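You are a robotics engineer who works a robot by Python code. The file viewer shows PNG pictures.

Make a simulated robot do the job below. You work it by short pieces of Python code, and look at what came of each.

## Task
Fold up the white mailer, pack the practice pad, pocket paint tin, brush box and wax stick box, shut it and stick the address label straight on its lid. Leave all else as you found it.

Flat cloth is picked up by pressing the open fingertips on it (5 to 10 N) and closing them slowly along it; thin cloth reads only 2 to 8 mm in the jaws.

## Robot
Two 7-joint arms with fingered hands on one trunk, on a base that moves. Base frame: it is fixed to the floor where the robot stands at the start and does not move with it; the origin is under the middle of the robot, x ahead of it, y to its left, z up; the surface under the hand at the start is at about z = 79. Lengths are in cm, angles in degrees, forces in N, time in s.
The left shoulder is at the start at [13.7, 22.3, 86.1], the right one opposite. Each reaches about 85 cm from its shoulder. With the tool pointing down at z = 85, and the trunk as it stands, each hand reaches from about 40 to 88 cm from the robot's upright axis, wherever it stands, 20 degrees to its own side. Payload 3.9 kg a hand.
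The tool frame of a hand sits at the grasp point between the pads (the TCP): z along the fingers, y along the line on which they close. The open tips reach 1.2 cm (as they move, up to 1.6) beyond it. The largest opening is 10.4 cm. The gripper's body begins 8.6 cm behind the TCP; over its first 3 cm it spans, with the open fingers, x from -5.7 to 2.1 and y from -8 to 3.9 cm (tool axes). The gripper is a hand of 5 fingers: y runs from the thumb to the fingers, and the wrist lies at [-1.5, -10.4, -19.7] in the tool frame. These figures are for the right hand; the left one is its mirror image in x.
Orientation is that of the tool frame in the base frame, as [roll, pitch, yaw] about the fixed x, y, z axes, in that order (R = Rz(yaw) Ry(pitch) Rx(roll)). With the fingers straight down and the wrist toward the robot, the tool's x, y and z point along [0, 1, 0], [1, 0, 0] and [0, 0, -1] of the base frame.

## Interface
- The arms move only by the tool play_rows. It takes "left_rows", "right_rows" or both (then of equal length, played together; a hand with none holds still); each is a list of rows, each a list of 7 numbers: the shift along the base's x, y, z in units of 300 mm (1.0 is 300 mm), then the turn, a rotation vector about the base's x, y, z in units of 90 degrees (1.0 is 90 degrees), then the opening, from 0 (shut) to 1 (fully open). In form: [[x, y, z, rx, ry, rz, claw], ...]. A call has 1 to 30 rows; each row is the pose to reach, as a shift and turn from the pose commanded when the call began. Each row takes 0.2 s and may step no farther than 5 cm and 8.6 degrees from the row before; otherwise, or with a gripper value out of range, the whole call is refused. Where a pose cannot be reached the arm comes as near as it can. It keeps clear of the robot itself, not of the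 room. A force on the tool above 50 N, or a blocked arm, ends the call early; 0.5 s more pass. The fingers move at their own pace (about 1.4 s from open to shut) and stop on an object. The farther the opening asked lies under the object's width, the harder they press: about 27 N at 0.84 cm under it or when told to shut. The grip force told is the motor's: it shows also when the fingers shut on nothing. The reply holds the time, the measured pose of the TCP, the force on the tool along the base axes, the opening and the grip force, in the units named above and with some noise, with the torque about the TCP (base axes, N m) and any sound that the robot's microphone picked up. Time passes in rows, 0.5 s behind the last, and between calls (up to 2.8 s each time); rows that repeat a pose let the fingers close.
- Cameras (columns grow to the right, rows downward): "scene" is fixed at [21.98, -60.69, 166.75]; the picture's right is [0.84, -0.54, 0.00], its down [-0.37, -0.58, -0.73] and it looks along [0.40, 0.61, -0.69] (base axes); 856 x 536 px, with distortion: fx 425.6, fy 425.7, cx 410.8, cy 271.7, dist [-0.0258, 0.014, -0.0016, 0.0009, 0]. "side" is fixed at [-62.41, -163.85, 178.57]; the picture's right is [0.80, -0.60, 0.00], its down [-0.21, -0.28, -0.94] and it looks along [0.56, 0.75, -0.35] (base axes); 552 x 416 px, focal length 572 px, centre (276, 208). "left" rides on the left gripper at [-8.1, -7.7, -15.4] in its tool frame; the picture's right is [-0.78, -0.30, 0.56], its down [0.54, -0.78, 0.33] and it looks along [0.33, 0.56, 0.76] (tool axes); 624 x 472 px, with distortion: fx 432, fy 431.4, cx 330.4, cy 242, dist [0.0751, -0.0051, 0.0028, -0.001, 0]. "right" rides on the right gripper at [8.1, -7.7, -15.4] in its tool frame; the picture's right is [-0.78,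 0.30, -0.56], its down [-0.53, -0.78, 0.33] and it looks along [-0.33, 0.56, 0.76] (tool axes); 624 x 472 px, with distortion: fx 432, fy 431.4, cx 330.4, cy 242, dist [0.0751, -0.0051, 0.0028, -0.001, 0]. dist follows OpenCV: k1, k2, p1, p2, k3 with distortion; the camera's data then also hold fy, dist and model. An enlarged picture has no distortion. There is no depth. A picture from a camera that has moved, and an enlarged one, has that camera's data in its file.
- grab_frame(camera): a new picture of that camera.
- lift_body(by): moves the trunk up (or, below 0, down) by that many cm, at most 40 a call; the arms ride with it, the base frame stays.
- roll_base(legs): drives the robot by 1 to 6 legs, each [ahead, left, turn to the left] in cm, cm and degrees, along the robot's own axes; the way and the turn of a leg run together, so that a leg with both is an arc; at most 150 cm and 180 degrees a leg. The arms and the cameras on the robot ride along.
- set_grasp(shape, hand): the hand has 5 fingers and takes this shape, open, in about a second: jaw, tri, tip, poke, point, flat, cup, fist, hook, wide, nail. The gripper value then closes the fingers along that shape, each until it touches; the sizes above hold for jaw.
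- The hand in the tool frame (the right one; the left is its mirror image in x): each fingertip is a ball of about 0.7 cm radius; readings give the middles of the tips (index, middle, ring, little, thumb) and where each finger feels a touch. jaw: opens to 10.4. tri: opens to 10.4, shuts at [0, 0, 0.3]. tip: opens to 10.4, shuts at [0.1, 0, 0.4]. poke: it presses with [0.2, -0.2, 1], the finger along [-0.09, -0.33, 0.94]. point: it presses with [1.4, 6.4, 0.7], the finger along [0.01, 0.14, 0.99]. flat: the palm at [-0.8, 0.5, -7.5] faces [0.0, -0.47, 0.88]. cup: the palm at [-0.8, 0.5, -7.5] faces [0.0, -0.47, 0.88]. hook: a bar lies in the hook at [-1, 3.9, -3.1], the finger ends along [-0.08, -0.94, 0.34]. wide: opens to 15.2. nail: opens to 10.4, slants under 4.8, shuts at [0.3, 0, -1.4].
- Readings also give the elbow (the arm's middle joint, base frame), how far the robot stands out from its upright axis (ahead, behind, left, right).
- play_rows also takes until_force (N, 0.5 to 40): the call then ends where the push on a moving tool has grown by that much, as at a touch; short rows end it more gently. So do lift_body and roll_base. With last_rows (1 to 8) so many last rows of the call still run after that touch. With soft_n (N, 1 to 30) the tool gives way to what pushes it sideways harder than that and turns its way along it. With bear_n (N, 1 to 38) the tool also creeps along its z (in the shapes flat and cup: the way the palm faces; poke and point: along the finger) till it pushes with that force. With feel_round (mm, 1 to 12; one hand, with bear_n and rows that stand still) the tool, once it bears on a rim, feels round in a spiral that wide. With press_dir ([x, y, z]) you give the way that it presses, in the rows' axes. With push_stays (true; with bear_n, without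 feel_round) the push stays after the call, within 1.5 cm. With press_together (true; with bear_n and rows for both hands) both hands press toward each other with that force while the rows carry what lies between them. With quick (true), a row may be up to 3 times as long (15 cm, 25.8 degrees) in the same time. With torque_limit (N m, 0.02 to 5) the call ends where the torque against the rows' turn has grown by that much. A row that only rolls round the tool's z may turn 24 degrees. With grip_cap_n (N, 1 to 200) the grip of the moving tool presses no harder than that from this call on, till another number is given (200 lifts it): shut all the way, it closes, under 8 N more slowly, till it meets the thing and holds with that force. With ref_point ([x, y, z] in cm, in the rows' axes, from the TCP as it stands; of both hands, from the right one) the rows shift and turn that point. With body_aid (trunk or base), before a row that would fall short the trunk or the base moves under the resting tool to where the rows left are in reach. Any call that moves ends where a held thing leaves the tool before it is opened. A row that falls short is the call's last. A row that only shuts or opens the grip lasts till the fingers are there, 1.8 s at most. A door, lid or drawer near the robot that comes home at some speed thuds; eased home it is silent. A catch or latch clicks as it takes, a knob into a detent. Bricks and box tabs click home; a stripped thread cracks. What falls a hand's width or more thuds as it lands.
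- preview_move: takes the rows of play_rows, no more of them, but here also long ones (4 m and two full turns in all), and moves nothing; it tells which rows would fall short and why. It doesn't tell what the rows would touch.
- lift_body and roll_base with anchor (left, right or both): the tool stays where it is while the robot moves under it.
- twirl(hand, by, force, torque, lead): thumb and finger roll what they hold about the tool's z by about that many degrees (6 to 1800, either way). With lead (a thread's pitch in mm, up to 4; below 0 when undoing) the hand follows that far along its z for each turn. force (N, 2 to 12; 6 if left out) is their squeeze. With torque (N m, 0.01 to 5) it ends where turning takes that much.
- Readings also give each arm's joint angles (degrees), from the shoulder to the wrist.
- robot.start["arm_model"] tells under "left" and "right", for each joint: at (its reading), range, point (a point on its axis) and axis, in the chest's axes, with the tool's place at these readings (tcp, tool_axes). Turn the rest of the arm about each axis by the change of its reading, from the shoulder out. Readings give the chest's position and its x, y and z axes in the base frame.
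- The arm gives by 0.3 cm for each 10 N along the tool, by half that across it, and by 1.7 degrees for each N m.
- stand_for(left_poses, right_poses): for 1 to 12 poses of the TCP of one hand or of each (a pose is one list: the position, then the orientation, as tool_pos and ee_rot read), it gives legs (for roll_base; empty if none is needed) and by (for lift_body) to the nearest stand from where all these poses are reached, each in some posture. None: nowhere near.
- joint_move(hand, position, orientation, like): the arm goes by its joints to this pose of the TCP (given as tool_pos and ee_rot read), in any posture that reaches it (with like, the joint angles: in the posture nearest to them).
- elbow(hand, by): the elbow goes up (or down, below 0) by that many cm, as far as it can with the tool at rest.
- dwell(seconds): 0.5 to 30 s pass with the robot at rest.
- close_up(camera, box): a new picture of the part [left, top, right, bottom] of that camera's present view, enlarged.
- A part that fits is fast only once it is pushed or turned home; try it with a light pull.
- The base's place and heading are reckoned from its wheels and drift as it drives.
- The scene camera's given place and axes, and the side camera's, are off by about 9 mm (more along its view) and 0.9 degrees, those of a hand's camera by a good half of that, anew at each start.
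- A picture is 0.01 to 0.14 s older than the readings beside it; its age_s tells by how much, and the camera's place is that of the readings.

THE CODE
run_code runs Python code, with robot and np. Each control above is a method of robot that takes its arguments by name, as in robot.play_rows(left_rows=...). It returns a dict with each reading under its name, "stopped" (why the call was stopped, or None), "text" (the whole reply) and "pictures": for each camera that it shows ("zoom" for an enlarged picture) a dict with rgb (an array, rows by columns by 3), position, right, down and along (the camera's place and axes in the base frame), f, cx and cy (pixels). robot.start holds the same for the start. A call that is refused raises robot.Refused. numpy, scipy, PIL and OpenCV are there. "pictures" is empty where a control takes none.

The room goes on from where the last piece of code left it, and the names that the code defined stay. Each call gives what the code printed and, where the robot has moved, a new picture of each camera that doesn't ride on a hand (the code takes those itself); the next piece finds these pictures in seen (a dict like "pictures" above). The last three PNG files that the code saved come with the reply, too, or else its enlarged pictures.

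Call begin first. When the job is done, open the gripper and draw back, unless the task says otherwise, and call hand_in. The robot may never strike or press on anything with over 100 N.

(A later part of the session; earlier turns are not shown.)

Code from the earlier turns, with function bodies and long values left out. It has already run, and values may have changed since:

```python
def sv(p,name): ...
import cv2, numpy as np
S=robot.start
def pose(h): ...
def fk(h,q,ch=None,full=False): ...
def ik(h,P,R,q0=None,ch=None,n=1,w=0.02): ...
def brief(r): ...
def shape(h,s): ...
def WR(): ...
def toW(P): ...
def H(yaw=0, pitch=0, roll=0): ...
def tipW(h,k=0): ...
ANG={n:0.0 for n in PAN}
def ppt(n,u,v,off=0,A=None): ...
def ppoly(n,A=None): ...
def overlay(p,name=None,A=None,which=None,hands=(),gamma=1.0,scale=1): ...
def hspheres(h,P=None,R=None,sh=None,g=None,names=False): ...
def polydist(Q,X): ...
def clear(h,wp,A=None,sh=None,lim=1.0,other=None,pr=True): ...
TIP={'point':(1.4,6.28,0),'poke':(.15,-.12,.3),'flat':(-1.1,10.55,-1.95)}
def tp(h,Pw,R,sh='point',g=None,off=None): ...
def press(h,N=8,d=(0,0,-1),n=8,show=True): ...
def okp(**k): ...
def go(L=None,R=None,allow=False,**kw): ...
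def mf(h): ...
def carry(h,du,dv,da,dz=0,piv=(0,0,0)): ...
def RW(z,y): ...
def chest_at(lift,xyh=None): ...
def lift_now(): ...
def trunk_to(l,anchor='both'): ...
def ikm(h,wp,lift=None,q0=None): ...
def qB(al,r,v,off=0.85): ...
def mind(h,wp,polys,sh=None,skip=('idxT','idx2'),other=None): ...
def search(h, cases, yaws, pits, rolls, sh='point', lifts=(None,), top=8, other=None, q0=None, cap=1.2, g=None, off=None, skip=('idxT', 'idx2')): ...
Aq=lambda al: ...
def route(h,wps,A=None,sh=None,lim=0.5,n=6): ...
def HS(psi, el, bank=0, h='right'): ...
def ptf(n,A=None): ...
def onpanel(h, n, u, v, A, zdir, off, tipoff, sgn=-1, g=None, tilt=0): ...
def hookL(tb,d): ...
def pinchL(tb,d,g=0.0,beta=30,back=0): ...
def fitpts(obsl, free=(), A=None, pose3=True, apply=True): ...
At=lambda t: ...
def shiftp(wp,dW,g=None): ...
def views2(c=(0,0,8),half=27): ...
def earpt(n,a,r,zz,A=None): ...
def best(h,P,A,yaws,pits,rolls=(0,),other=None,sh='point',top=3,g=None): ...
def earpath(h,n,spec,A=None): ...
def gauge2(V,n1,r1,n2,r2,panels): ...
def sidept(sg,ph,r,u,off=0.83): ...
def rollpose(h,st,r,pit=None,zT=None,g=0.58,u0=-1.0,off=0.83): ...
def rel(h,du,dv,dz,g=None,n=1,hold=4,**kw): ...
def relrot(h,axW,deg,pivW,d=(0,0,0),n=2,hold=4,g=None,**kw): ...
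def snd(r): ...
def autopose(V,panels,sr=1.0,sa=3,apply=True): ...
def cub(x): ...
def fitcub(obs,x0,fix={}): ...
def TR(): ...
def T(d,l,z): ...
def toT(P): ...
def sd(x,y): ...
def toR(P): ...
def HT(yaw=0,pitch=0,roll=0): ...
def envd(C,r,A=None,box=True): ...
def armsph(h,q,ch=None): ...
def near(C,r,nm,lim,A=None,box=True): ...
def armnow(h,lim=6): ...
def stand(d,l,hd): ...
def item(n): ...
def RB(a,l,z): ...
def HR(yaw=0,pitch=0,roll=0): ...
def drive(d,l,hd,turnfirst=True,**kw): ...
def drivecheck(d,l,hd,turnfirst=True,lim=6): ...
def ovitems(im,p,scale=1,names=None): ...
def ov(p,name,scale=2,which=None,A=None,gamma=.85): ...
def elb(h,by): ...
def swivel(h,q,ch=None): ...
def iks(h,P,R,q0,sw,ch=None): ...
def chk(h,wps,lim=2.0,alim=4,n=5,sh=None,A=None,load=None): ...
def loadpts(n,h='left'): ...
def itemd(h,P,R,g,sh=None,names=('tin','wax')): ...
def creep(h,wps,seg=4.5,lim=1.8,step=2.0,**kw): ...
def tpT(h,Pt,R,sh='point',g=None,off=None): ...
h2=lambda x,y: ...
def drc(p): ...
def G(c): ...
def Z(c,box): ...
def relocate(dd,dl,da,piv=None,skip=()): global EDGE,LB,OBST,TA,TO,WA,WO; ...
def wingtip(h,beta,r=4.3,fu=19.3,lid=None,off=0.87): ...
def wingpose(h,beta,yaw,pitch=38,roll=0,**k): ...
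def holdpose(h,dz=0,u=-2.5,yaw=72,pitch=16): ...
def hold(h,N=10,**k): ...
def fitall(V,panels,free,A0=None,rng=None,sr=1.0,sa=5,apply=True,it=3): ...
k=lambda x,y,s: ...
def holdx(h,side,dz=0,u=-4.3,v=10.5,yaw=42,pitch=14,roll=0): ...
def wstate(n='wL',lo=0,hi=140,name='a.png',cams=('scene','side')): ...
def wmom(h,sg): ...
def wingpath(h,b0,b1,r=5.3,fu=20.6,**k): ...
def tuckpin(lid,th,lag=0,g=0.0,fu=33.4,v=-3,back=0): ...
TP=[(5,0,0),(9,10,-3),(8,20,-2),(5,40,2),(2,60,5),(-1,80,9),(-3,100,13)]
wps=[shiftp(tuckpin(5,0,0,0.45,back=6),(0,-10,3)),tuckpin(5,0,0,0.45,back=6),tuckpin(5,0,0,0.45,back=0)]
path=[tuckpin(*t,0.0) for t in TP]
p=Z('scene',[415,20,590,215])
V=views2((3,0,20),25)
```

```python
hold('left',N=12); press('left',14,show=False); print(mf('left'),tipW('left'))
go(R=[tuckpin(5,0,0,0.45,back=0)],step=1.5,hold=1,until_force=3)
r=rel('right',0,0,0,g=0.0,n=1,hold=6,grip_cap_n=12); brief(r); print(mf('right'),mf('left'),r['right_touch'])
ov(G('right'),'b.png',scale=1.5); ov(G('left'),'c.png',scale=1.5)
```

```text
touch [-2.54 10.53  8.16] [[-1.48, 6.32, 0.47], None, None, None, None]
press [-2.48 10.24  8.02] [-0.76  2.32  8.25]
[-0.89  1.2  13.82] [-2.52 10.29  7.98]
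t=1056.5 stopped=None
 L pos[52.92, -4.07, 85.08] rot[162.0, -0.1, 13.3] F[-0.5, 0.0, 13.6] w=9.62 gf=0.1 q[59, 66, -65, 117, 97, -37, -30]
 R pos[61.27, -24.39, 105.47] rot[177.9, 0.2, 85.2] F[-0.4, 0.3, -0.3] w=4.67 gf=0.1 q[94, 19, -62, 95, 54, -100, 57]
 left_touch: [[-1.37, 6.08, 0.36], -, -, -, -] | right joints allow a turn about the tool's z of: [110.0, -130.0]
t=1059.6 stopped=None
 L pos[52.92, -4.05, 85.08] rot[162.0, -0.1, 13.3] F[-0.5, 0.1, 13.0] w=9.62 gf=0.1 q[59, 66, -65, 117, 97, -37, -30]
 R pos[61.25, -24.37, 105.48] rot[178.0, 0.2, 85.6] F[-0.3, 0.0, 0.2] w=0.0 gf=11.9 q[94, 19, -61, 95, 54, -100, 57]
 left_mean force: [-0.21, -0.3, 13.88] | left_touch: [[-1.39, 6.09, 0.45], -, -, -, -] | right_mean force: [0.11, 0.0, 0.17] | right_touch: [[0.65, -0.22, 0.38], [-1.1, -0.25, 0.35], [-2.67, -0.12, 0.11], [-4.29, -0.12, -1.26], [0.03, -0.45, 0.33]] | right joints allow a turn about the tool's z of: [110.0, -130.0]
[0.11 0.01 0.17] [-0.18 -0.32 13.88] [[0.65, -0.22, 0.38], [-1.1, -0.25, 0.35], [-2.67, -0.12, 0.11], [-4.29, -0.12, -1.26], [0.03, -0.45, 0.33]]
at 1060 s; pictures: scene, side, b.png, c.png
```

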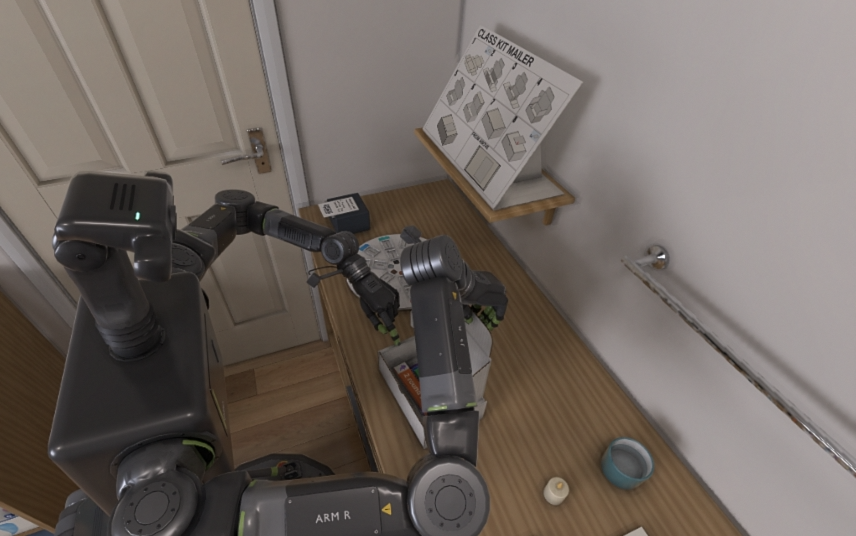

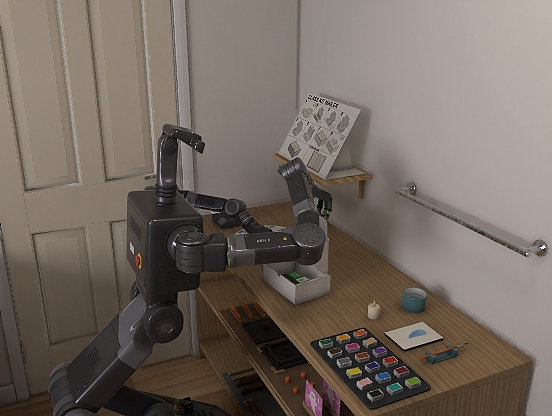

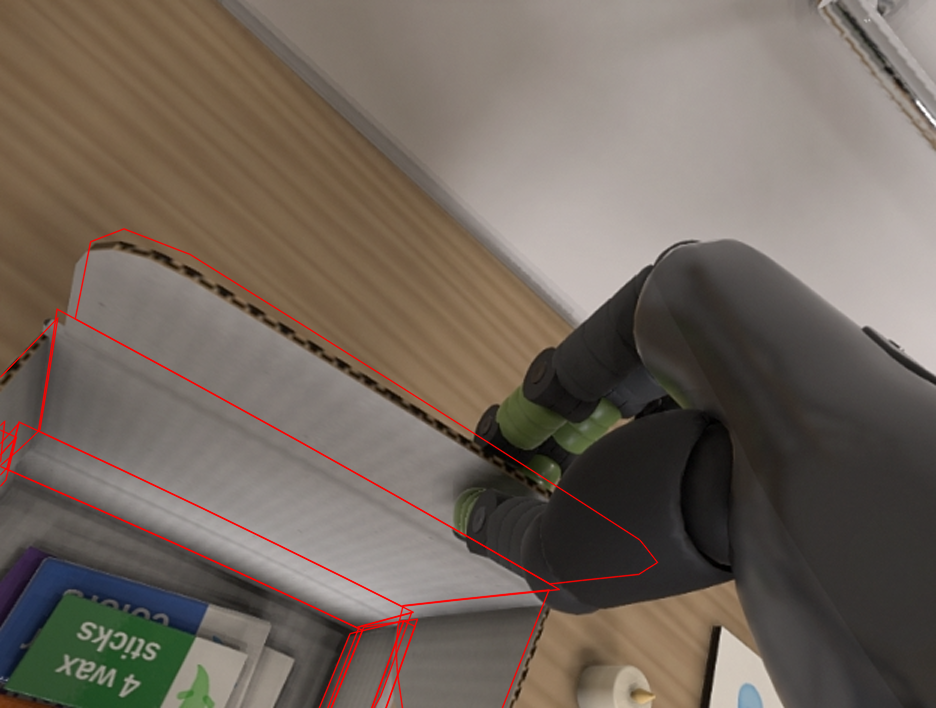

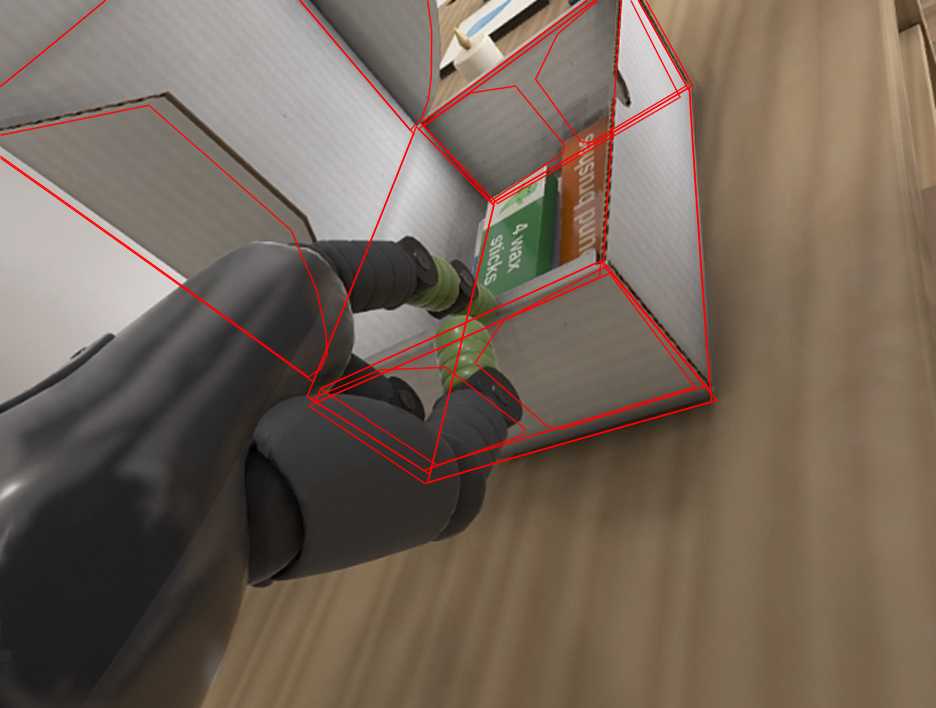

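```python
def tstep(t,pics=False):
    r=go(R=[tuckpin(*t,0.0)],step=1.0,astep=4,hold=3,show=False)
    print(t,'R',mf('right').round(1),'tq',(np.array(r.get('right_torque',[0,0,0]))@WR()).round(2),'L',mf('left').round(1),tipW('left').round(2),[None if x is None else x for x in r['right_touch']] if r.get('right_touch') else None,armnow('right',5))
    ANG['lid'],ANG['tuck']=float(t[0]),float(t[1])
for t in TP[1:4]: tstep(t)
ov(G('right'),'b.png',scale=1.5); V=views2((3,0,18),25); overlay(V['side'],'a.png');overlay(V['scene'],'c.png')
```

```text
(9, 10, -3) R [-0.8 -1.4  3.5] tq [-0.14  0.1   0.21] L [ 0.3  0.4 14.2] [-2.52 10.42  7.95] [[0.56, -0.35, 0.36], [-1.12, -0.32, 0.34], [-2.73, -0.2, 0.02], [-4.35, -0.04, -1.25], [-0.07, -0.61, 0.3]] []
(8, 20, -2) R [-1.4 -1.3  6.8] tq [-0.13  0.18  0.27] L [ 1.3  0.5 13. ] [-2.46 10.41  8.02] [[0.59, -0.18, 0.27], [-1.13, -0.18, 0.24], [-2.74, -0.16, 0.03], [-4.36, -0.04, -1.16], [0.0, -0.59, 0.45]] []
(5, 40, 2) R [-2.8 -0.4 11. ] tq [-0.23  0.06  0.14] L [ 1.8  0.3 13.2] [-2.4  10.5   7.97] [[0.56, -0.2, 0.45], [-1.06, -0.15, 0.39], [-2.7, -0.2, 0.0], [-4.21, -0.21, -1.27], [0.05, -0.58, 0.35]] []
at 1064 s; pictures: scene, side, b.png, a.png, c.png
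```

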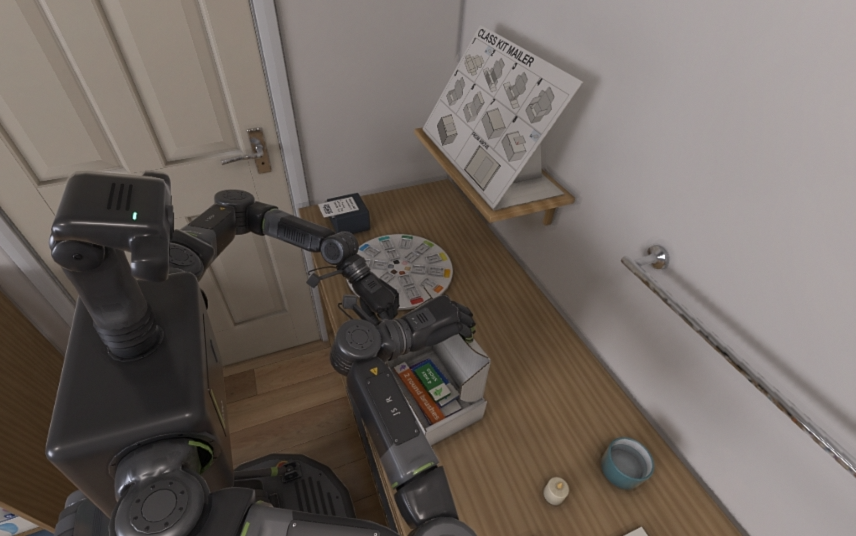

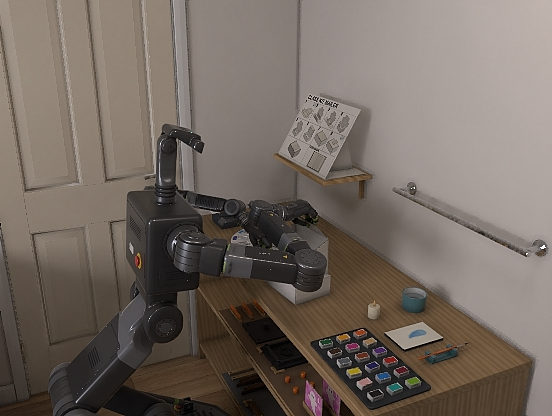

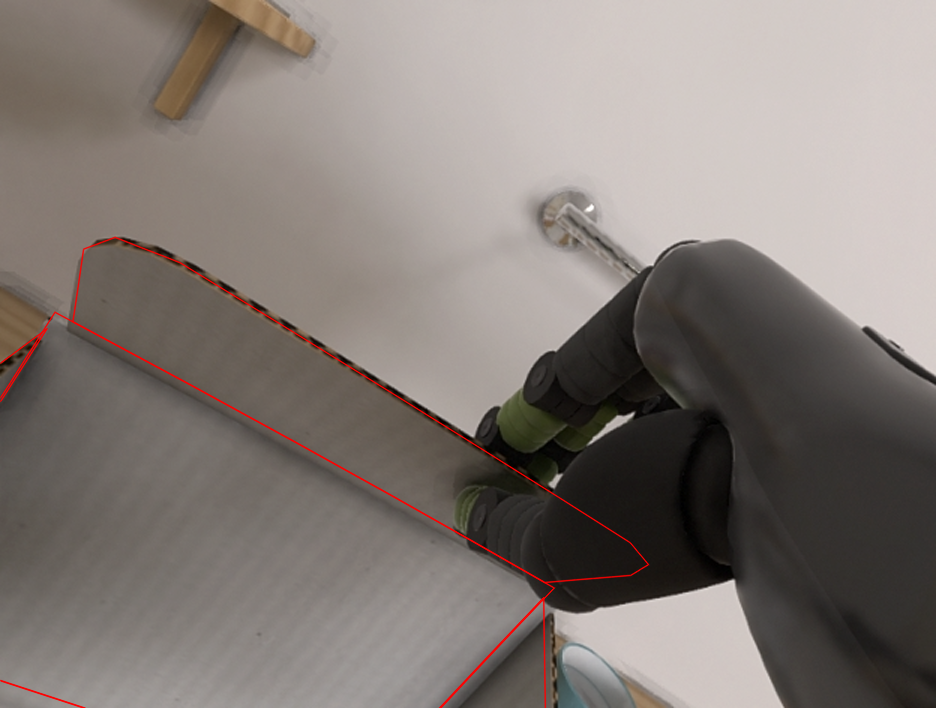

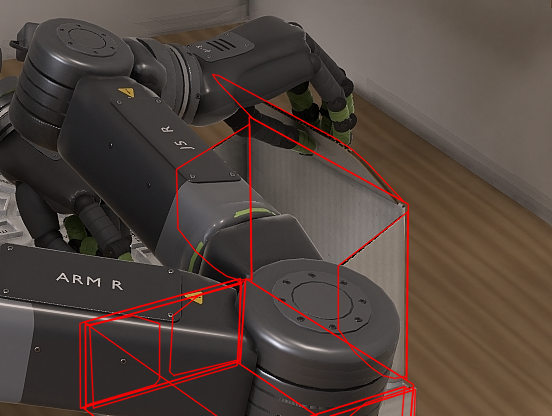

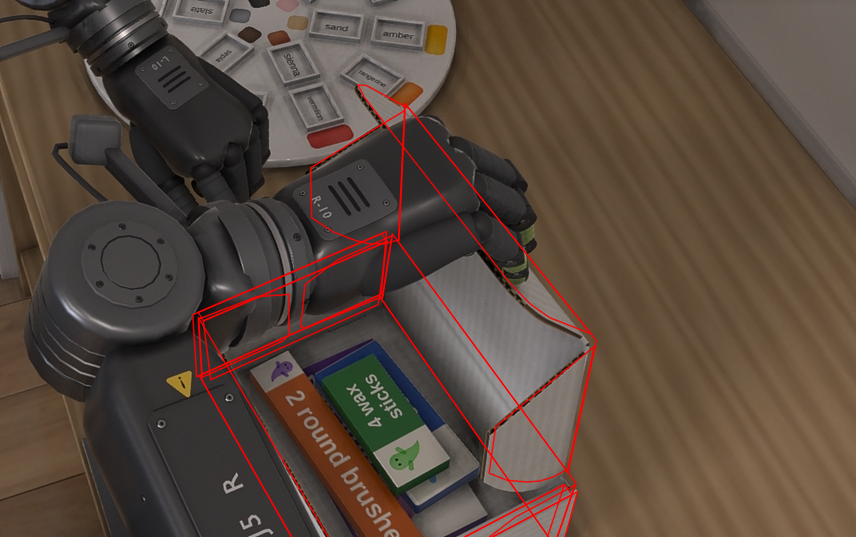

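```python
for t in TP[4:6]: tstep(t); clear('right',(*pose('right'),0.0),lim=3)
ov(G('right'),'b.png',scale=1.5); V=views2((-3,0,16),28); overlay(V['side'],'a.png');overlay(V['scene'],'c.png')
```

```text
(2, 60, 5) R [-1.8  1.3  7.1] tq [-0.06 -0.03  0.09] L [ 1.6  0.2 14.1] [-2.53 10.51  7.98] [[0.59, -0.12, 0.48], [-1.14, -0.08, 0.5], [-2.74, -0.19, 0.06], [-4.3, -0.42, -1.19], [-0.03, -0.47, 0.19]] []
[('tuck', 'midT', -0.4)]
(-1, 80, 9) R [-1.2  2.4  5.4] tq [-0.08 -0.06  0.02] L [ 1.3  0.2 14.5] [-2.55 10.51  7.97] [[0.45, -0.07, 0.49], [-1.07, -0.1, 0.49], [-2.79, -0.17, 0.09], [-4.29, -0.4, -1.13], [0.01, -0.53, 0.26]] []
[('tuck', 'midT', -0.4)]
at 1067 s; pictures: scene, side, b.png, a.png, c.png
```

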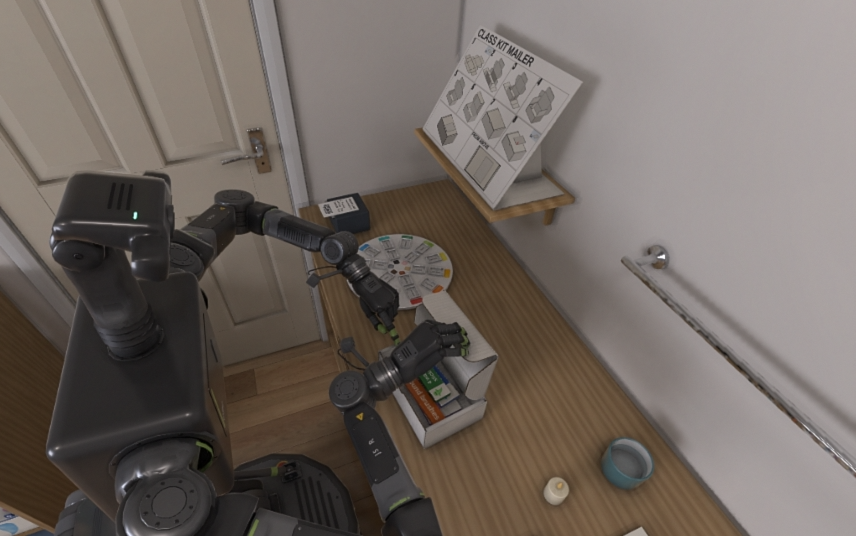

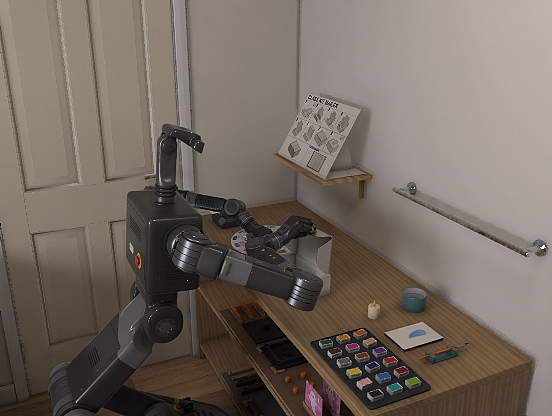

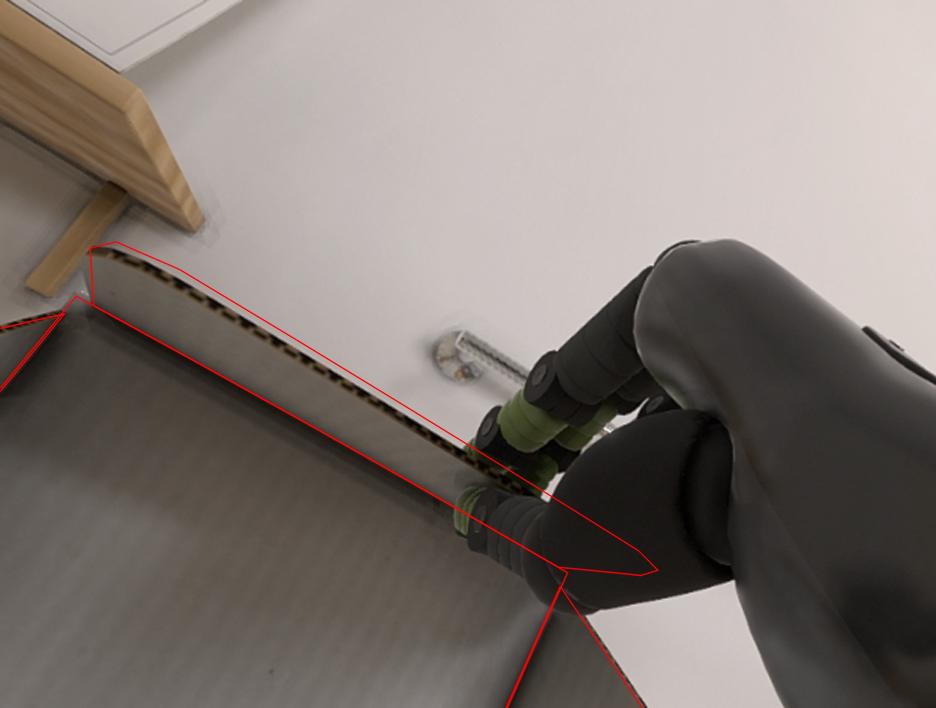

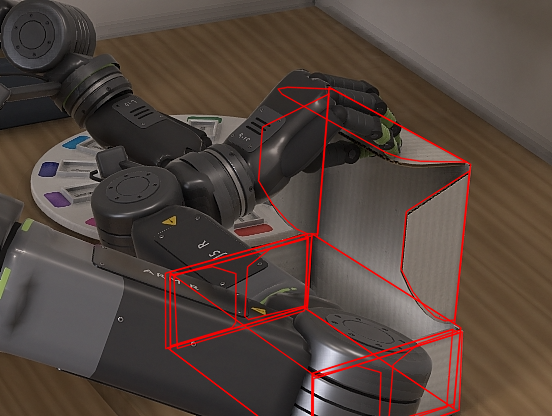

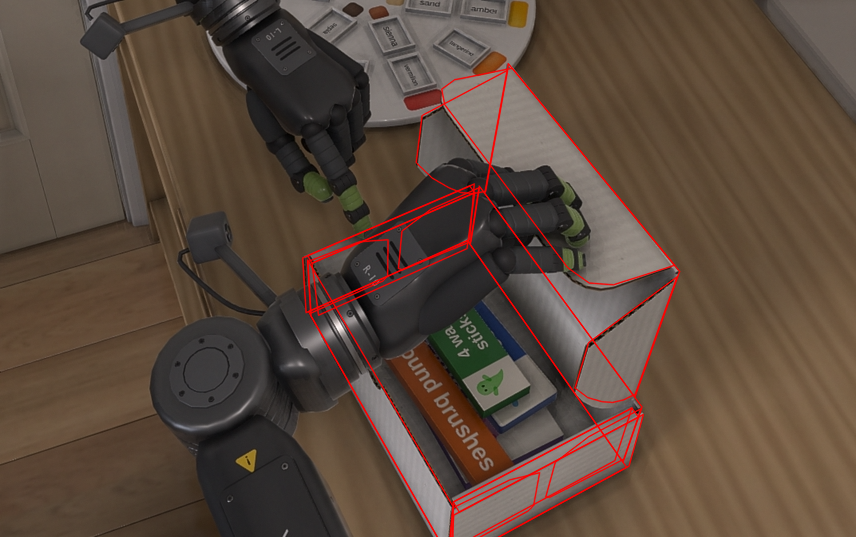

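```python
tstep((-2,90,11)); tstep((-3,97,13))
pr=G('right'); ov(pr,'b.png',scale=1.5); V=views2((2,0,16),22); V['r']=pr
gauge2(V,'lid',(-12,8),'tuck',(85,112),['wL','wR','tuck'])
overlay(V['scene'],'c.png')
for t in [(-1,88,11),(1,80,9),(2,73,8)]: tstep(t)
```

```text
(-2, 90, 11) R [-1.1  0.9  4.9] tq [-0.08 -0.05  0.04] L [ 0.9  0.4 14.7] [-2.55 10.49  7.97] [[0.46, -0.1, 0.5], [-1.04, -0.16, 0.49], [-2.76, -0.2, 0.15], None, [-0.06, -0.5, 0.14]] []
(-3, 97, 13) R [-1.2  0.6  5.4] tq [-0.07 -0.1   0.02] L [ 1.   0.7 13.7] [-2.49 10.4   7.84] [[0.44, -0.02, 0.64], [-1.07, 0.06, 0.63], [-2.81, -0.18, 0.13], None, [0.05, -0.47, 0.11]] []
lid -4.0 tuck 99.0 [12.82 11.05  7.72]
(-1, 88, 11) R [-0.8  1.   3.7] tq [-0.07 -0.09  0.03] L [ 0.7 -0.3 13.9] [-2.53 10.51  8.17] [[0.52, 0.01, 0.62], [-1.12, -0.06, 0.59], [-2.74, -0.24, 0.07], None, [-0.05, -0.48, 0.14]] []
(1, 80, 9) R [-0.1  0.5  2.6] tq [-0.08 -0.08  0.03] L [ 0.4  1.2 14.7] [-2.66 10.48  7.93] [[0.5, -0.04, 0.59], [-1.12, -0.11, 0.46], [-2.79, -0.2, 0.08], None, [0.03, -0.45, 0.09]] []
(2, 73, 8) R [-0.3  1.2  1.6] tq [-0.09 -0.06  0.02] L [ 0.5  0.1 14.3] [-2.66 10.46  7.91] [[0.52, -0.15, 0.48], [-1.09, -0.05, 0.54], [-2.7, -0.19, 0.17], [-4.23, -0.56, -1.1], [-0.06, -0.56, 0.24]] []
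at 1073 s; pictures: scene, side, b.png, c.png
```

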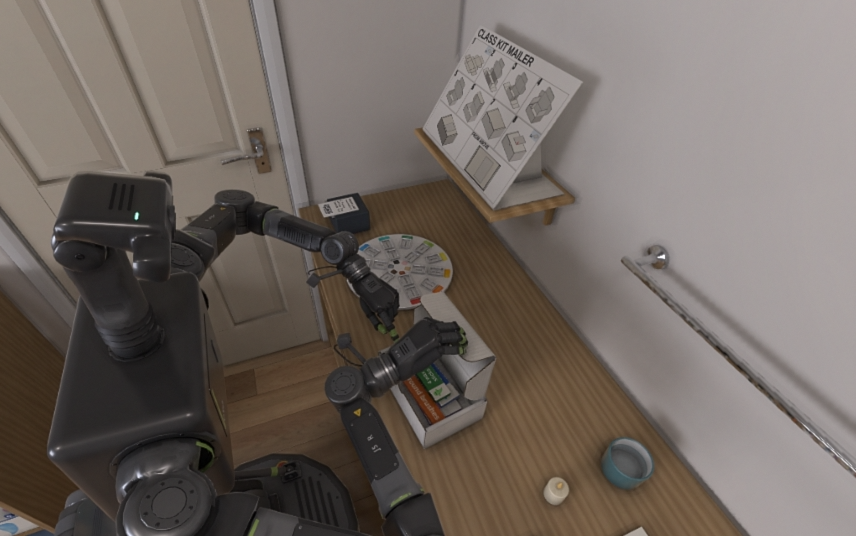

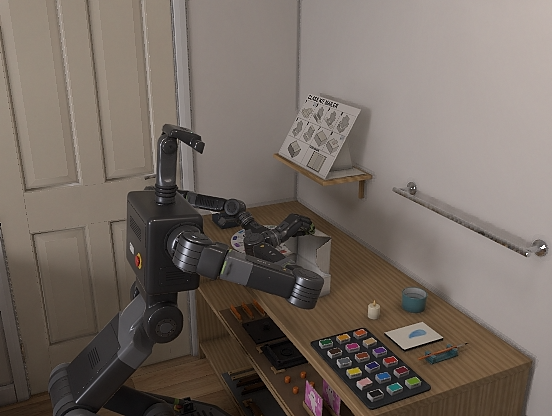

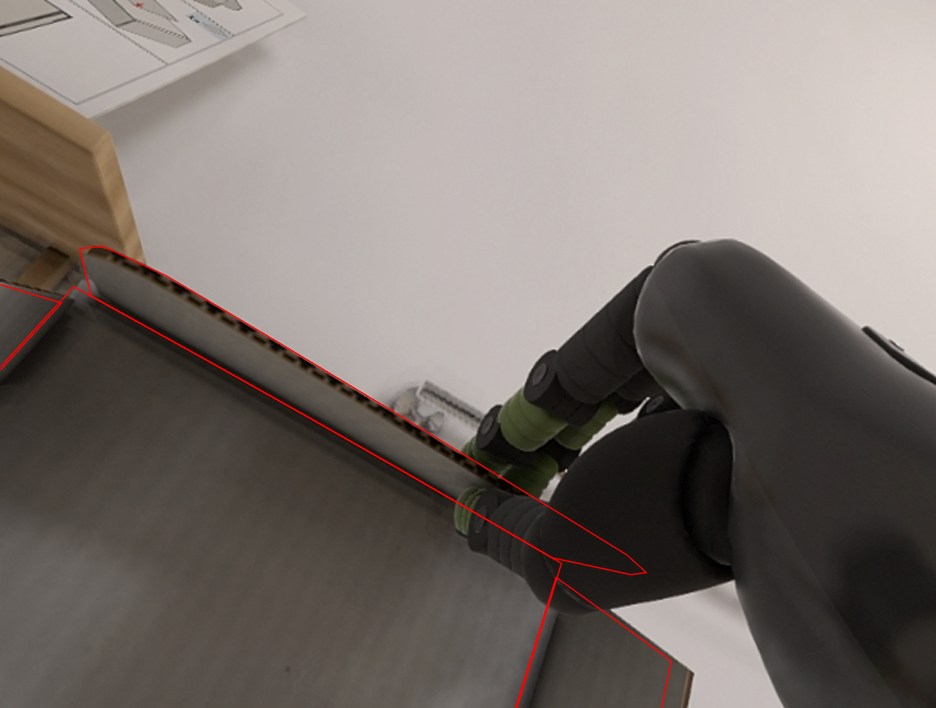

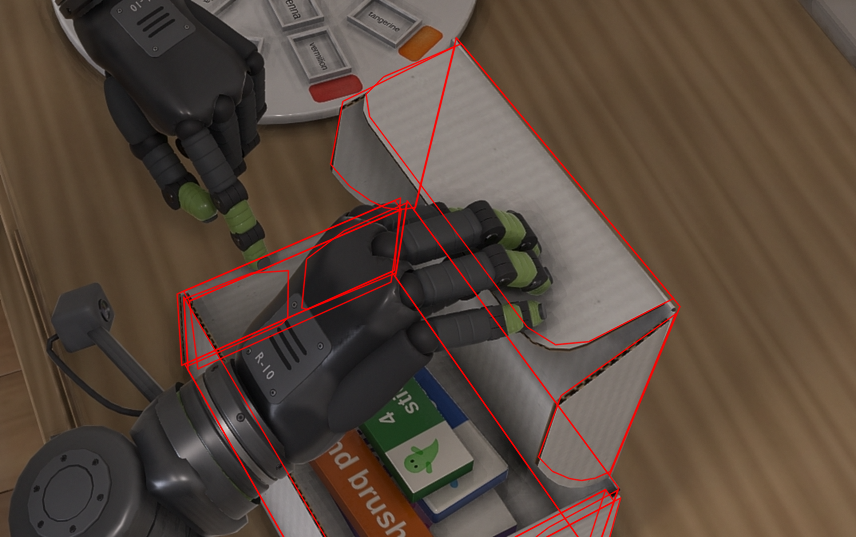

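```python
tstep((3,68,6))
r=rel('right',0,0,0,g=0.3,n=1,hold=2)
go(R=[tuckpin(3,68,6,0.3,back=5)],step=1.5,hold=1)
pr=G('right'); V=views2((2,0,16),22); V['r']=pr
gauge2(V,'lid',(-8,12),'tuck',(55,85),['wL','wR','tuck'])
print(ANG['lid'],ANG['tuck'])
overlay(V['scene'],'c.png'); ov(pr,'b.png',scale=1.5)
```

```text
(3, 68, 6) R [-0.   4.5  0.9] tq [-0.07 -0.04  0.01] L [ 0.4  1.1 14.6] [-2.56 10.63  7.88] [[0.61, -0.09, 0.57], [-1.1, -0.12, 0.51], [-2.75, -0.18, 0.09], [-4.3, -0.39, -1.06], [-0.07, -0.49, 0.22]] []
t=1078.0 stopped=None
 L pos[52.74, -3.86, 84.99] rot[161.9, -0.1, 13.4] F[-0.2, 2.0, 14.3] w=0.0 gf=0.1 q[59, 66, -65, 117, 98, -37, -30]
 R pos[52.51, -23.73, 104.17] rot[118.1, -0.4, 85.0] F[0.8, -0.1, -0.4] w=2.9 gf=0.1 q[76, 31, -87, 139, -28, -100, 81]
 left_touch: [[-1.41, 6.43, 0.39], -, -, -, -] | right joints allow a turn about the tool's z of: [80.0, -120.0]
lid 2.0 tuck 66.0 [18.2  16.22 10.24]
2.0 66.0
at 1078 s; pictures: scene, side, c.png, b.png
```

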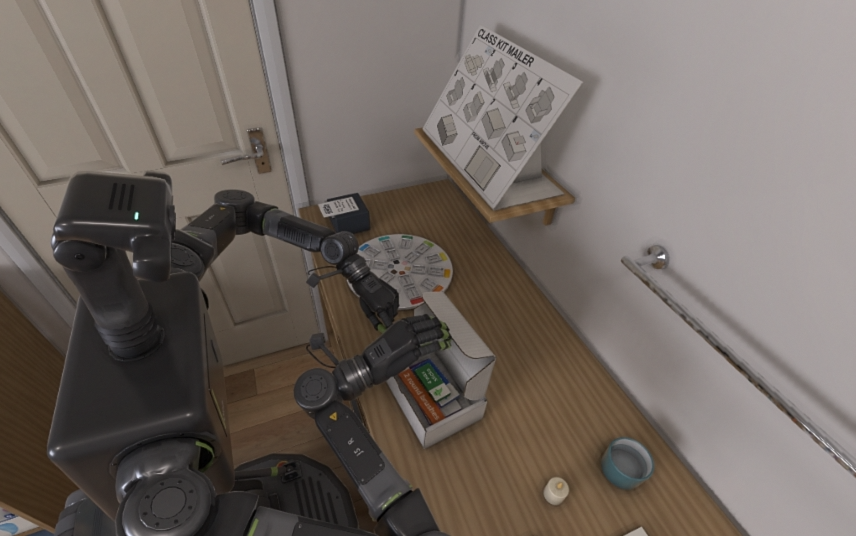

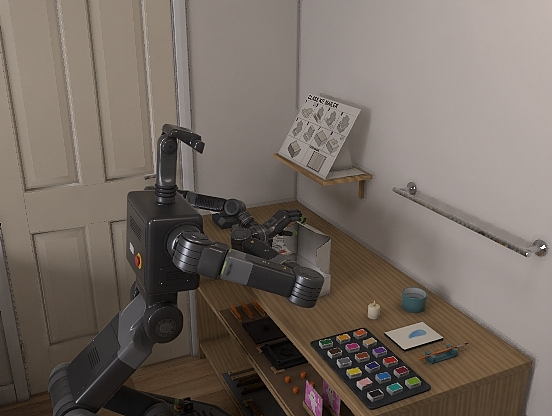

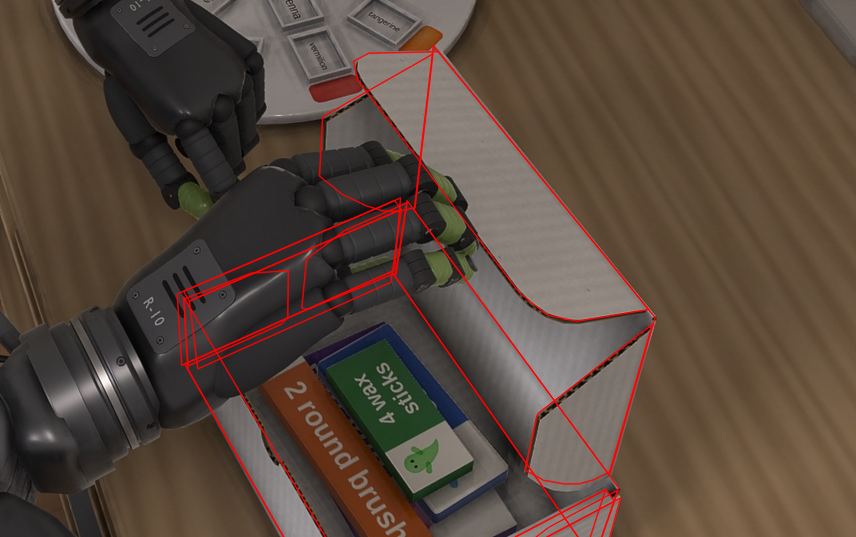

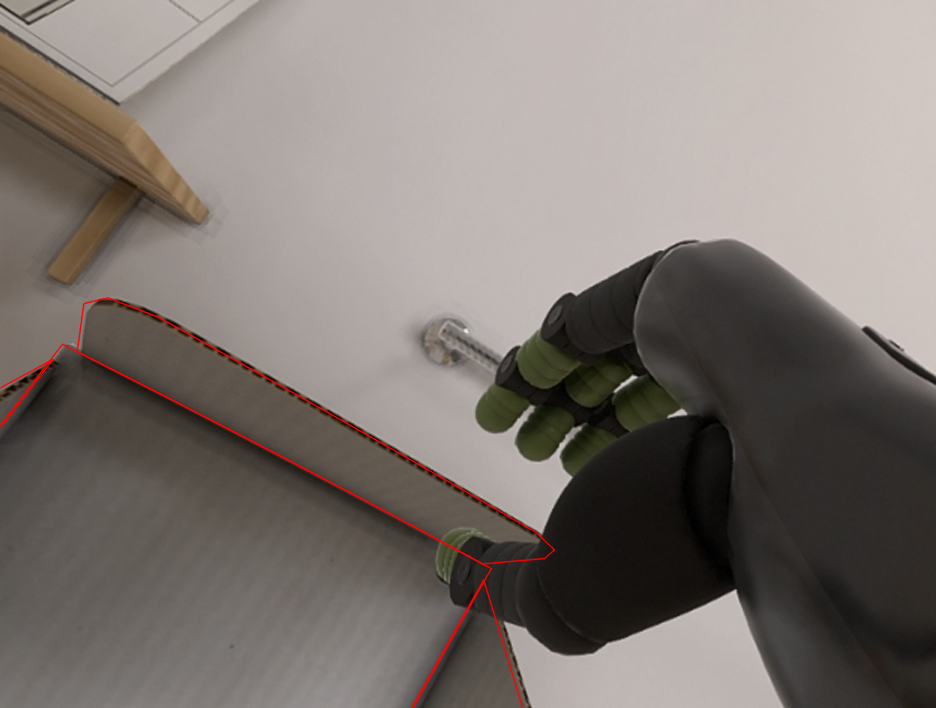

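```python
def tuckf(lid,th,s,v=0,gap=0,yaw=20,pitch=42,B=None):
    A={'lid':lid,'tuck':th}
    if B is not None: A['B']=B
    return tp('right',ppt('tuck',28.3+s,v,-0.82-gap,A),H(yaw,pitch))
def lidf(lid,r=4.3,v=2,gap=0,yaw=-72,pitch=16,B=None):
    A={'lid':lid}
    if B is not None: A['B']=B
    return tp('left',ppt('lid',14.4+r,v,-0.82-gap,A),H(yaw,pitch))
CP=[(2,66,5.5),(12,82,5.2),(25,85,5.0),(40,85,4.8),(52,85,4.6),(60,100,4.4),(66,105,4.3),(71,104,4.3)]
print(S['chest position'],S['chest axes'],lift_now())
for d in (-32,-40,-46,-52):
  for lift in (20,):
    ch=chest_at(lift,stand(d,-17.4,0.7)); print('stand',d,lift)
    for nm,h,w in [('start','right',tuckf(*CP[0],gap=3)),('mid','right',tuckf(*CP[3])),('end','right',tuckf(*CP[-1])),('endback','right',tuckf(*CP[-1],gap=4)),('lid52','left',lidf(52,gap=4)),('lid92','left',lidf(92))]:
        s=ik(h,w[0],w[1],q0=[55,50,-50,110,60,-50,0],ch=ch)
        if s:
            pts=fk(h,s[0][0],ch,True)[2]; print('  ',nm,s[0][0].round(),round(s[0][1]),'elbow',toT(s[0][2]).round(),'sw dist %.0f'%np.linalg.norm(pts[1]-pts[5]))
        else: print('  ',nm,None)
for c in CP: print(c,toW(tuckf(*c)[0]+tuckf(*c)[1]@np.array(TIP['point'])).round(1),ppt('tuck',35.1,0,0,{'lid':c[0],'tuck':c[1]}).round(1),end=' '); clear('right',(*tuckf(*c)[:2],1.0),A={'lid':c[0],'tuck':c[1]},sh='point',other=(*lidf(max(c[0],45))[:2],1.0,'point'))
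for l in (45,60,75,92): clear('left',(*lidf(l)[:2],1.0),A={'lid':l,'tuck':90},sh='point',other=(*tuckf(*CP[4])[:2],1.0,'point'))
```

```text
[7.54, -10.54, 110.84] [[0.9777, -0.1848, -0.1], [0.1857, 0.9826, -0.0011], [0.0984, -0.0175, 0.995]] 20.1
stand -32 20
   start [ 69.  43. -62. 136.  14. -68.  63.] 8 elbow [ -4. -60.  20.] sw dist 27
   mid None
   end [  5.  39. -48. 140. -29. -46.  53.] 4 elbow [-26. -59.   5.] sw dist 25
   endback None
   lid52 [ 68.  40. -55.  97.  88. -57. -21.] 47 elbow [-5. 25. 20.] sw dist 45
   lid92 [ 58.  43. -55. 106.  81. -52. -19.] 38 elbow [-8. 26. 17.] sw dist 41
stand -40 20
   start [ 67.  38. -57. 120.  18. -57.  53.] 24 elbow [-11. -58.  19.] sw dist 35
   mid [ 30.  36. -43. 135.  -1. -56.  43.] 9 elbow [-23. -58.   7.] sw dist 28
   end [ 16.  35. -44. 129. -15. -42.  47.] 15 elbow [-29. -57.   4.] sw dist 31
   endback [ 11.  38. -44. 136. -20. -44.  49.] 8 elbow [-32. -59.   5.] sw dist 27
   lid52 [ 72.  29. -52.  74.  91. -62. -35.] 52 elbow [-9. 20. 20.] sw dist 53
   lid92 [ 63.  33. -52.  85.  86. -57. -32.] 56 elbow [-12.  22.  17.] sw dist 49
stand -46 20
   start [ 69.  33. -55. 107.  22. -49.  46.] 37 elbow [-16. -56.  19.] sw dist 41
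   mid [ 39.  36. -46. 124.   3. -50.  45.] 20 elbow [-25. -57.   9.] sw dist 33
   end [ 26.  34. -45. 119.  -9. -38.  47.] 25 elbow [-31. -57.   5.] sw dist 35
   endback [ 20.  36. -43. 127. -11. -41.  46.] 17 elbow [-34. -58.   5.] sw dist 32
   lid52 [ 78.  19. -50.  51.  92. -65. -49.] 42 elbow [-12.  14.  23.] sw dist 59
   lid92 [ 68.  24. -50.  66.  89. -60. -44.] 47 elbow [-15.  17.  18.] sw dist 55
stand -52 20
   start [ 71.  28. -54.  92.  27. -42.  37.] 51 elbow [-20. -53.  20.] sw dist 47
   mid [ 47.  34. -49. 112.   8. -43.  44.] 32 elbow [-28. -56.  11.] sw dist 39
   end [ 35.  32. -47. 107.  -4. -34.  47.] 37 elbow [-32. -56.   7.] sw dist 41
   endback [ 29.  34. -45. 116.  -5. -37.  46.] 28 elbow [-35. -57.   6.] sw dist 37
   lid52 None
   lid92 [ 76.  12. -46.  37.  91. -63. -60.] 35 elbow [-17.  11.  21.] sw dist 61
(2, 66, 5.5) [ 3.1  0.  24.4] [ 1.6  0.  24.2] [('tuck', 'idxT', 0.0)]
(12, 82, 5.2) [ 0.1 -0.  21.9] [-1.5  0.  21. ] [('tuck', 'idxT', 0.0)]
(25, 85, 5.0) [-2.7  0.  19.6] [-4.2  0.  18.3] [('tuck', 'idxT', 0.0)]
(40, 85, 4.8) [-5.4  0.  16.7] [-6.6  0.  14.9] [('tuck', 'idxT', 0.0)]
(52, 85, 4.6) [-6.9  0.  13.9] [-7.9  0.  11.8] [('tuck', 'idxT', 0.0)]
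(60, 100, 4.4) [-6.6  0.  11.3] [-6.8  0.   8.7] [('tuck', 'idxT', 0.0)]
(66, 105, 4.3) [-6.6 -0.   9.7] [-6.3  0.   7.1] [('tuck', 'idxT', 0.0)]
(71, 104, 4.3) [-6.8  0.   8.5] [-6.4  0.   5.9] [('F', 'idxT', 0.3), ('tuck', 'idxT', 0.0)]
[('lid', 'thb1', -1.0), ('wL', 'thb1', -0.8)]
[('lid', 'thb2', -0.4), ('wL', 'thb1', -0.1)]
[('lid', 'idxT', 0.0), ('wL', 'thb1', 0.7)]
[('lid', 'idxT', 0.0)]
at 1078 s; pictures: none, as the robot has not moved
```

```python
def lidf(lid,r=4.3,v=2,gap=0,yaw=-72,pitch=16,roll=0,B=None,sh='point'):
    A={'lid':lid}
    if B is not None: A['B']=B
    return tp('left',ppt('lid',14.4+r,v,-0.82-gap,A),H(yaw,pitch,roll),sh)
def minclr(h,w,A,sh,skip=('idxT','idx3')):
    C,r_,nm=hspheres(h,w[0],w[1],sh,1.0,True); X=toW(C); tip=toW(w[0]+w[1]@(np.array(TIP[sh])*([-1,1,1] if h=='left' else 1)))
    keep=np.linalg.norm(X-tip,axis=1)>2.2
    d=np.min([polydist(ppoly(n,A),X)-r_-.12 for n in ('lid','tuck','wL','wR','oL','oR','F')],axis=0); d[~keep]=99; k=d.argmin(); return nm[k],round(float(d[k]),1)
for sh in ('point','poke'):
  for yaw,pitch,roll in [(-72,16,-15),(-72,16,-25),(-90,16,0),(-90,16,-15),(-90,10,-25),(-100,10,-10),(-85,5,-15)]:
    for v in (2,):
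        print(sh,yaw,pitch,roll,v,[minclr('left',lidf(l,v=v,yaw=yaw,pitch=pitch,roll=roll,sh=sh),{'lid':l,'tuck':90},sh) for l in (50,58,70,92)])
for d,l,hd in [(-38,-17.4,-15),(-40,-12,-15),(-36,-12,-25)]:
    ch=chest_at(20,stand(d,l,hd)); print('stand',d,l,hd)
    k=dict(yaw=-85,pitch=10,roll=-18)
    for nm,h,w in [('start','right',tuckf(*CP[0],gap=3)),('mid','right',tuckf(*CP[3])),('end','right',tuckf(*CP[-1])),('endback','right',tuckf(*CP[-1],gap=4)),('lid52','left',lidf(52,gap=4,**k)),('lid92','left',lidf(92,**k))]:
        s=ik(h,w[0],w[1],q0=[55,50,-50,110,60,-50,0],ch=ch)
        if s:
            pts=fk(h,s[0][0],ch,True)[2]; print('  ',nm,s[0][0].round(),round(s[0][1]),'elbow',toT(s[0][2]).round(),'sw dist %.0f'%np.linalg.norm(pts[1]-pts[5]),'wrist',toT(pts[5]).round(),near(*hspheres(h,w[0],w[1],'point',1.0,True),4,box=False))
        else: print('  ',nm,None)
```

```text
point -72 16 -15 2 [('thb2', -0.6), ('thb2', -0.3), ('thb2', 0.2), ('mid2', 0.7)]
point -72 16 -25 2 [('thb2', -0.4), ('thb2', -0.1), ('thb2', 0.3), ('lit1', -0.3)]
point -90 16 0 2 [('thb2', 0.4), ('thb2', 0.6), ('thb2', 0.8), ('thb2', 1.0)]
point -90 16 -15 2 [('thb2', 0.7), ('thb2', 0.8), ('thb2', 1.0), ('mid2', 0.8)]
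point -90 10 -25 2 [('thb2', 1.5), ('thb2', 1.6), ('thb2', 1.7), ('ring1', 0.9)]
point -100 10 -10 2 [('thb2', 1.9), ('thb2', 1.9), ('thb2', 2.0), ('mid2', 1.7)]
point -85 5 -15 2 [('thb2', 1.4), ('thb2', 1.6), ('thb2', 1.9), ('ring1', 2.0)]
poke -72 16 -15 2 [('thb2', 1.1), ('thb2', 1.4), ('thb2', 1.8), ('thb2', 2.3)]
poke -72 16 -25 2 [('thb2', 1.3), ('thb2', 1.6), ('thb2', 1.9), ('lit2', 2.2)]
poke -90 16 0 2 [('thb2', 1.1), ('thb2', 1.4), ('thb2', 1.8), ('thb2', 2.2)]
poke -90 16 -15 2 [('thb2', 1.6), ('thb2', 1.9), ('thb2', 2.1), ('thb2', 2.3)]
poke -90 10 -25 2 [('thb2', 2.2), ('idx1', 2.3), ('idx1', 2.4), ('idx1', 2.3)]
poke -100 10 -10 2 [('idx1', 1.8), ('idx1', 2.0), ('idx1', 2.3), ('idx1', 2.4)]
poke -85 5 -15 2 [('thb2', 1.9), ('idx1', 2.2), ('idx1', 2.3), ('idx1', 2.4)]
stand -38 -17.4 -15
   start [ 75.  21. -67. 111.  20. -51.  52.] 33 elbow [-14. -58.  21.] sw dist 39 wrist [ -1. -32.  31.] []
   mid [ 44.  26. -60. 127.   2. -52.  45.] 17 elbow [-24. -58.   8.] sw dist 32 wrist [-11. -33.  20.] []
   end [ 29.  26. -58. 122.  -9. -39.  42.] 22 elbow [-31. -56.   4.] sw dist 34 wrist [-13. -33.  12.] []
   endback [ 23.  29. -56. 129. -10. -41.  39.] 15 elbow [-34. -56.   3.] sw dist 31 wrist [-16. -34.  12.] []
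   lid52 [ 73.  45. -52.  67. 111. -80. -41.] 35 elbow [-0. 18. 23.] sw dist 55 wrist [27.  6. 29.] []
   lid92 [ 61.  48. -47.  79. 108. -74. -39.] 41 elbow [-3. 21. 19.] sw dist 51 wrist [22.  5. 23.] []
stand -40 -12 -15
   start [ 72.  27. -61. 108.  28. -45.  42.] 36 elbow [-18. -55.  20.] sw dist 40 wrist [ -1. -32.  31.] []
   mid [ 43.  33. -53. 125.  12. -44.  38.] 19 elbow [-29. -55.   9.] sw dist 33 wrist [-11. -33.  20.] []
   end [ 29.  32. -51. 120.   3. -32.  35.] 24 elbow [-34. -53.   5.] sw dist 35 wrist [-13. -33.  12.] []
   endback [ 23.  35. -49. 128.   1. -34.  35.] 16 elbow [-38. -54.   5.] sw dist 32 wrist [-16. -34.  12.] []
   lid52 [ 77.  36. -53.  59. 107. -79. -40.] 36 elbow [-0. 19. 23.] sw dist 57 wrist [27.  6. 29.] []
   lid92 [ 65.  40. -50.  72. 104. -73. -37.] 42 elbow [-3. 22. 19.] sw dist 53 wrist [22.  5. 23.] []
stand -36 -12 -25
   start [ 76.  20. -68. 108.  28. -43.  45.] 36 elbow [-19. -55.  21.] sw dist 40 wrist [ -1. -32.  31.] []
   mid [ 46.  27. -60. 125.  14. -43.  36.] 19 elbow [-29. -55.   9.] sw dist 33 wrist [-11. -33.  20.] []
   end [ 32.  28. -58. 120.   7. -32.  29.] 24 elbow [-35. -52.   5.] sw dist 35 wrist [-13. -33.  12.] []
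   endback [ 25.  31. -55. 128.   7. -34.  27.] 16 elbow [-39. -52.   4.] sw dist 31 wrist [-16. -34.  12.] []
   lid52 [ 61.  57. -42.  84. 109. -74. -29.] 41 elbow [ 3. 24. 22.] sw dist 49 wrist [27.  6. 29.] []
   lid92 [ 46.  58. -35.  94. 104. -68. -28.] 47 elbow [ 0. 26. 18.] sw dist 46 wrist [22.  5. 23.] []
at 1078 s; pictures: none, as the robot has not moved
```

```python
go(L=[holdpose('left',3),shiftp(holdpose('left',8),(-3,7,0))],step=2,show=False)
go(R=[tuckpin(3,68,6,0.3,back=7)],step=1.5,show=False)
print(tipW('left'),tipW('right'))
drivecheck(-40,-12,-15,turnfirst=False,lim=6)
```

```text
[-5.46 17.45 15.26] [-2.54 -2.35 27.94]
drive near: {'tuck': ('ridxT', 4.8)}
at 1082 s; pictures: scene, side
```

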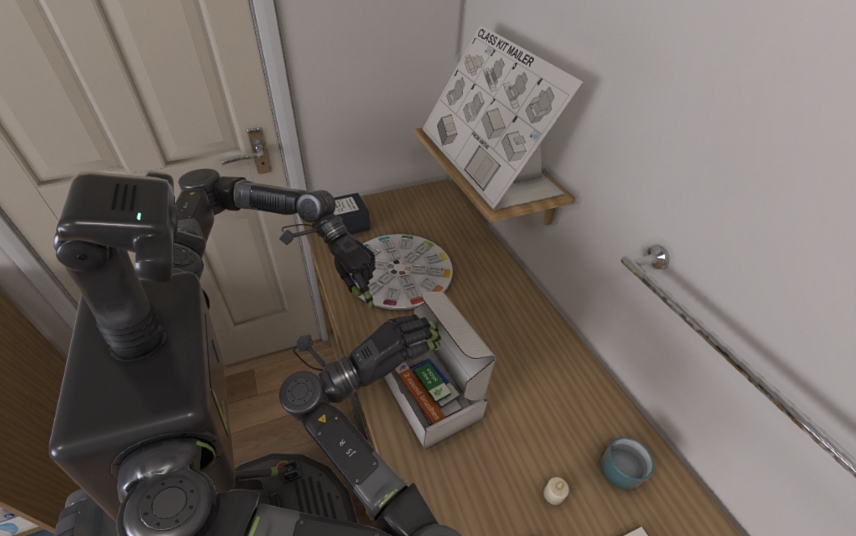

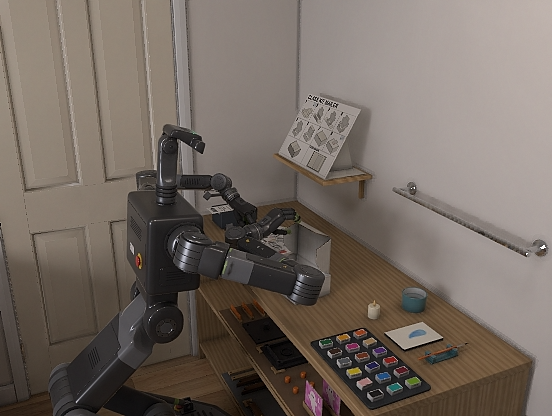

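```python
V=views2((2,0,12),24); autopose(V,['F','oR','oL','wR','wL','tuck'],sr=0.6,sa=2.25,apply=False)
autopose({'l':G('left'),'r':G('right')},['F','oR','oL','wR','wL','tuck'],sr=0.6,sa=2.25,apply=False)
drive(-40,-12,-15,turnfirst=False)
shape('right','point')
pl,pr=G('left'),G('right'); ov(pl,'b.png',scale=1.5); ov(pr,'c.png',scale=1.5)
autopose({'l':pl,'r':pr},['F','oR','oL','wR','wL','tuck'],sr=1.2,sa=3,apply=False)
print(tipW('left'),tipW('right'))
```

```text
autopose [27.86  0.   -0.15 -0.2 ]
autopose [20.61  0.05 -0.25  0.4 ]
t=1083.9 stopped=None
 L pos[45.93, -1.64, 92.79] rot[166.1, 0.2, -3.2] F[-0.2, -0.6, -1.0] w=0.0 gf=0.0 q[64, 80, -57, 123, 113, -49, -34]
 R pos[38.31, -27.4, 105.11] rot[117.8, 0.4, 69.4] F[0.7, -0.6, 0.1] w=2.9 gf=0.1 q[77, 30, -88, 144, -28, -104, 78]
[0.8, -3.42, -26.8] T [-40.27 -12.03] -15.3 [46.7, 40.5, 61.6, 43.2]
autopose [16.75 -0.15 -0.85  0.95]
[-11.34  12.12  15.28] [-12.27  -7.28  31.86]
at 1086 s; pictures: scene, side, b.png, c.png
```

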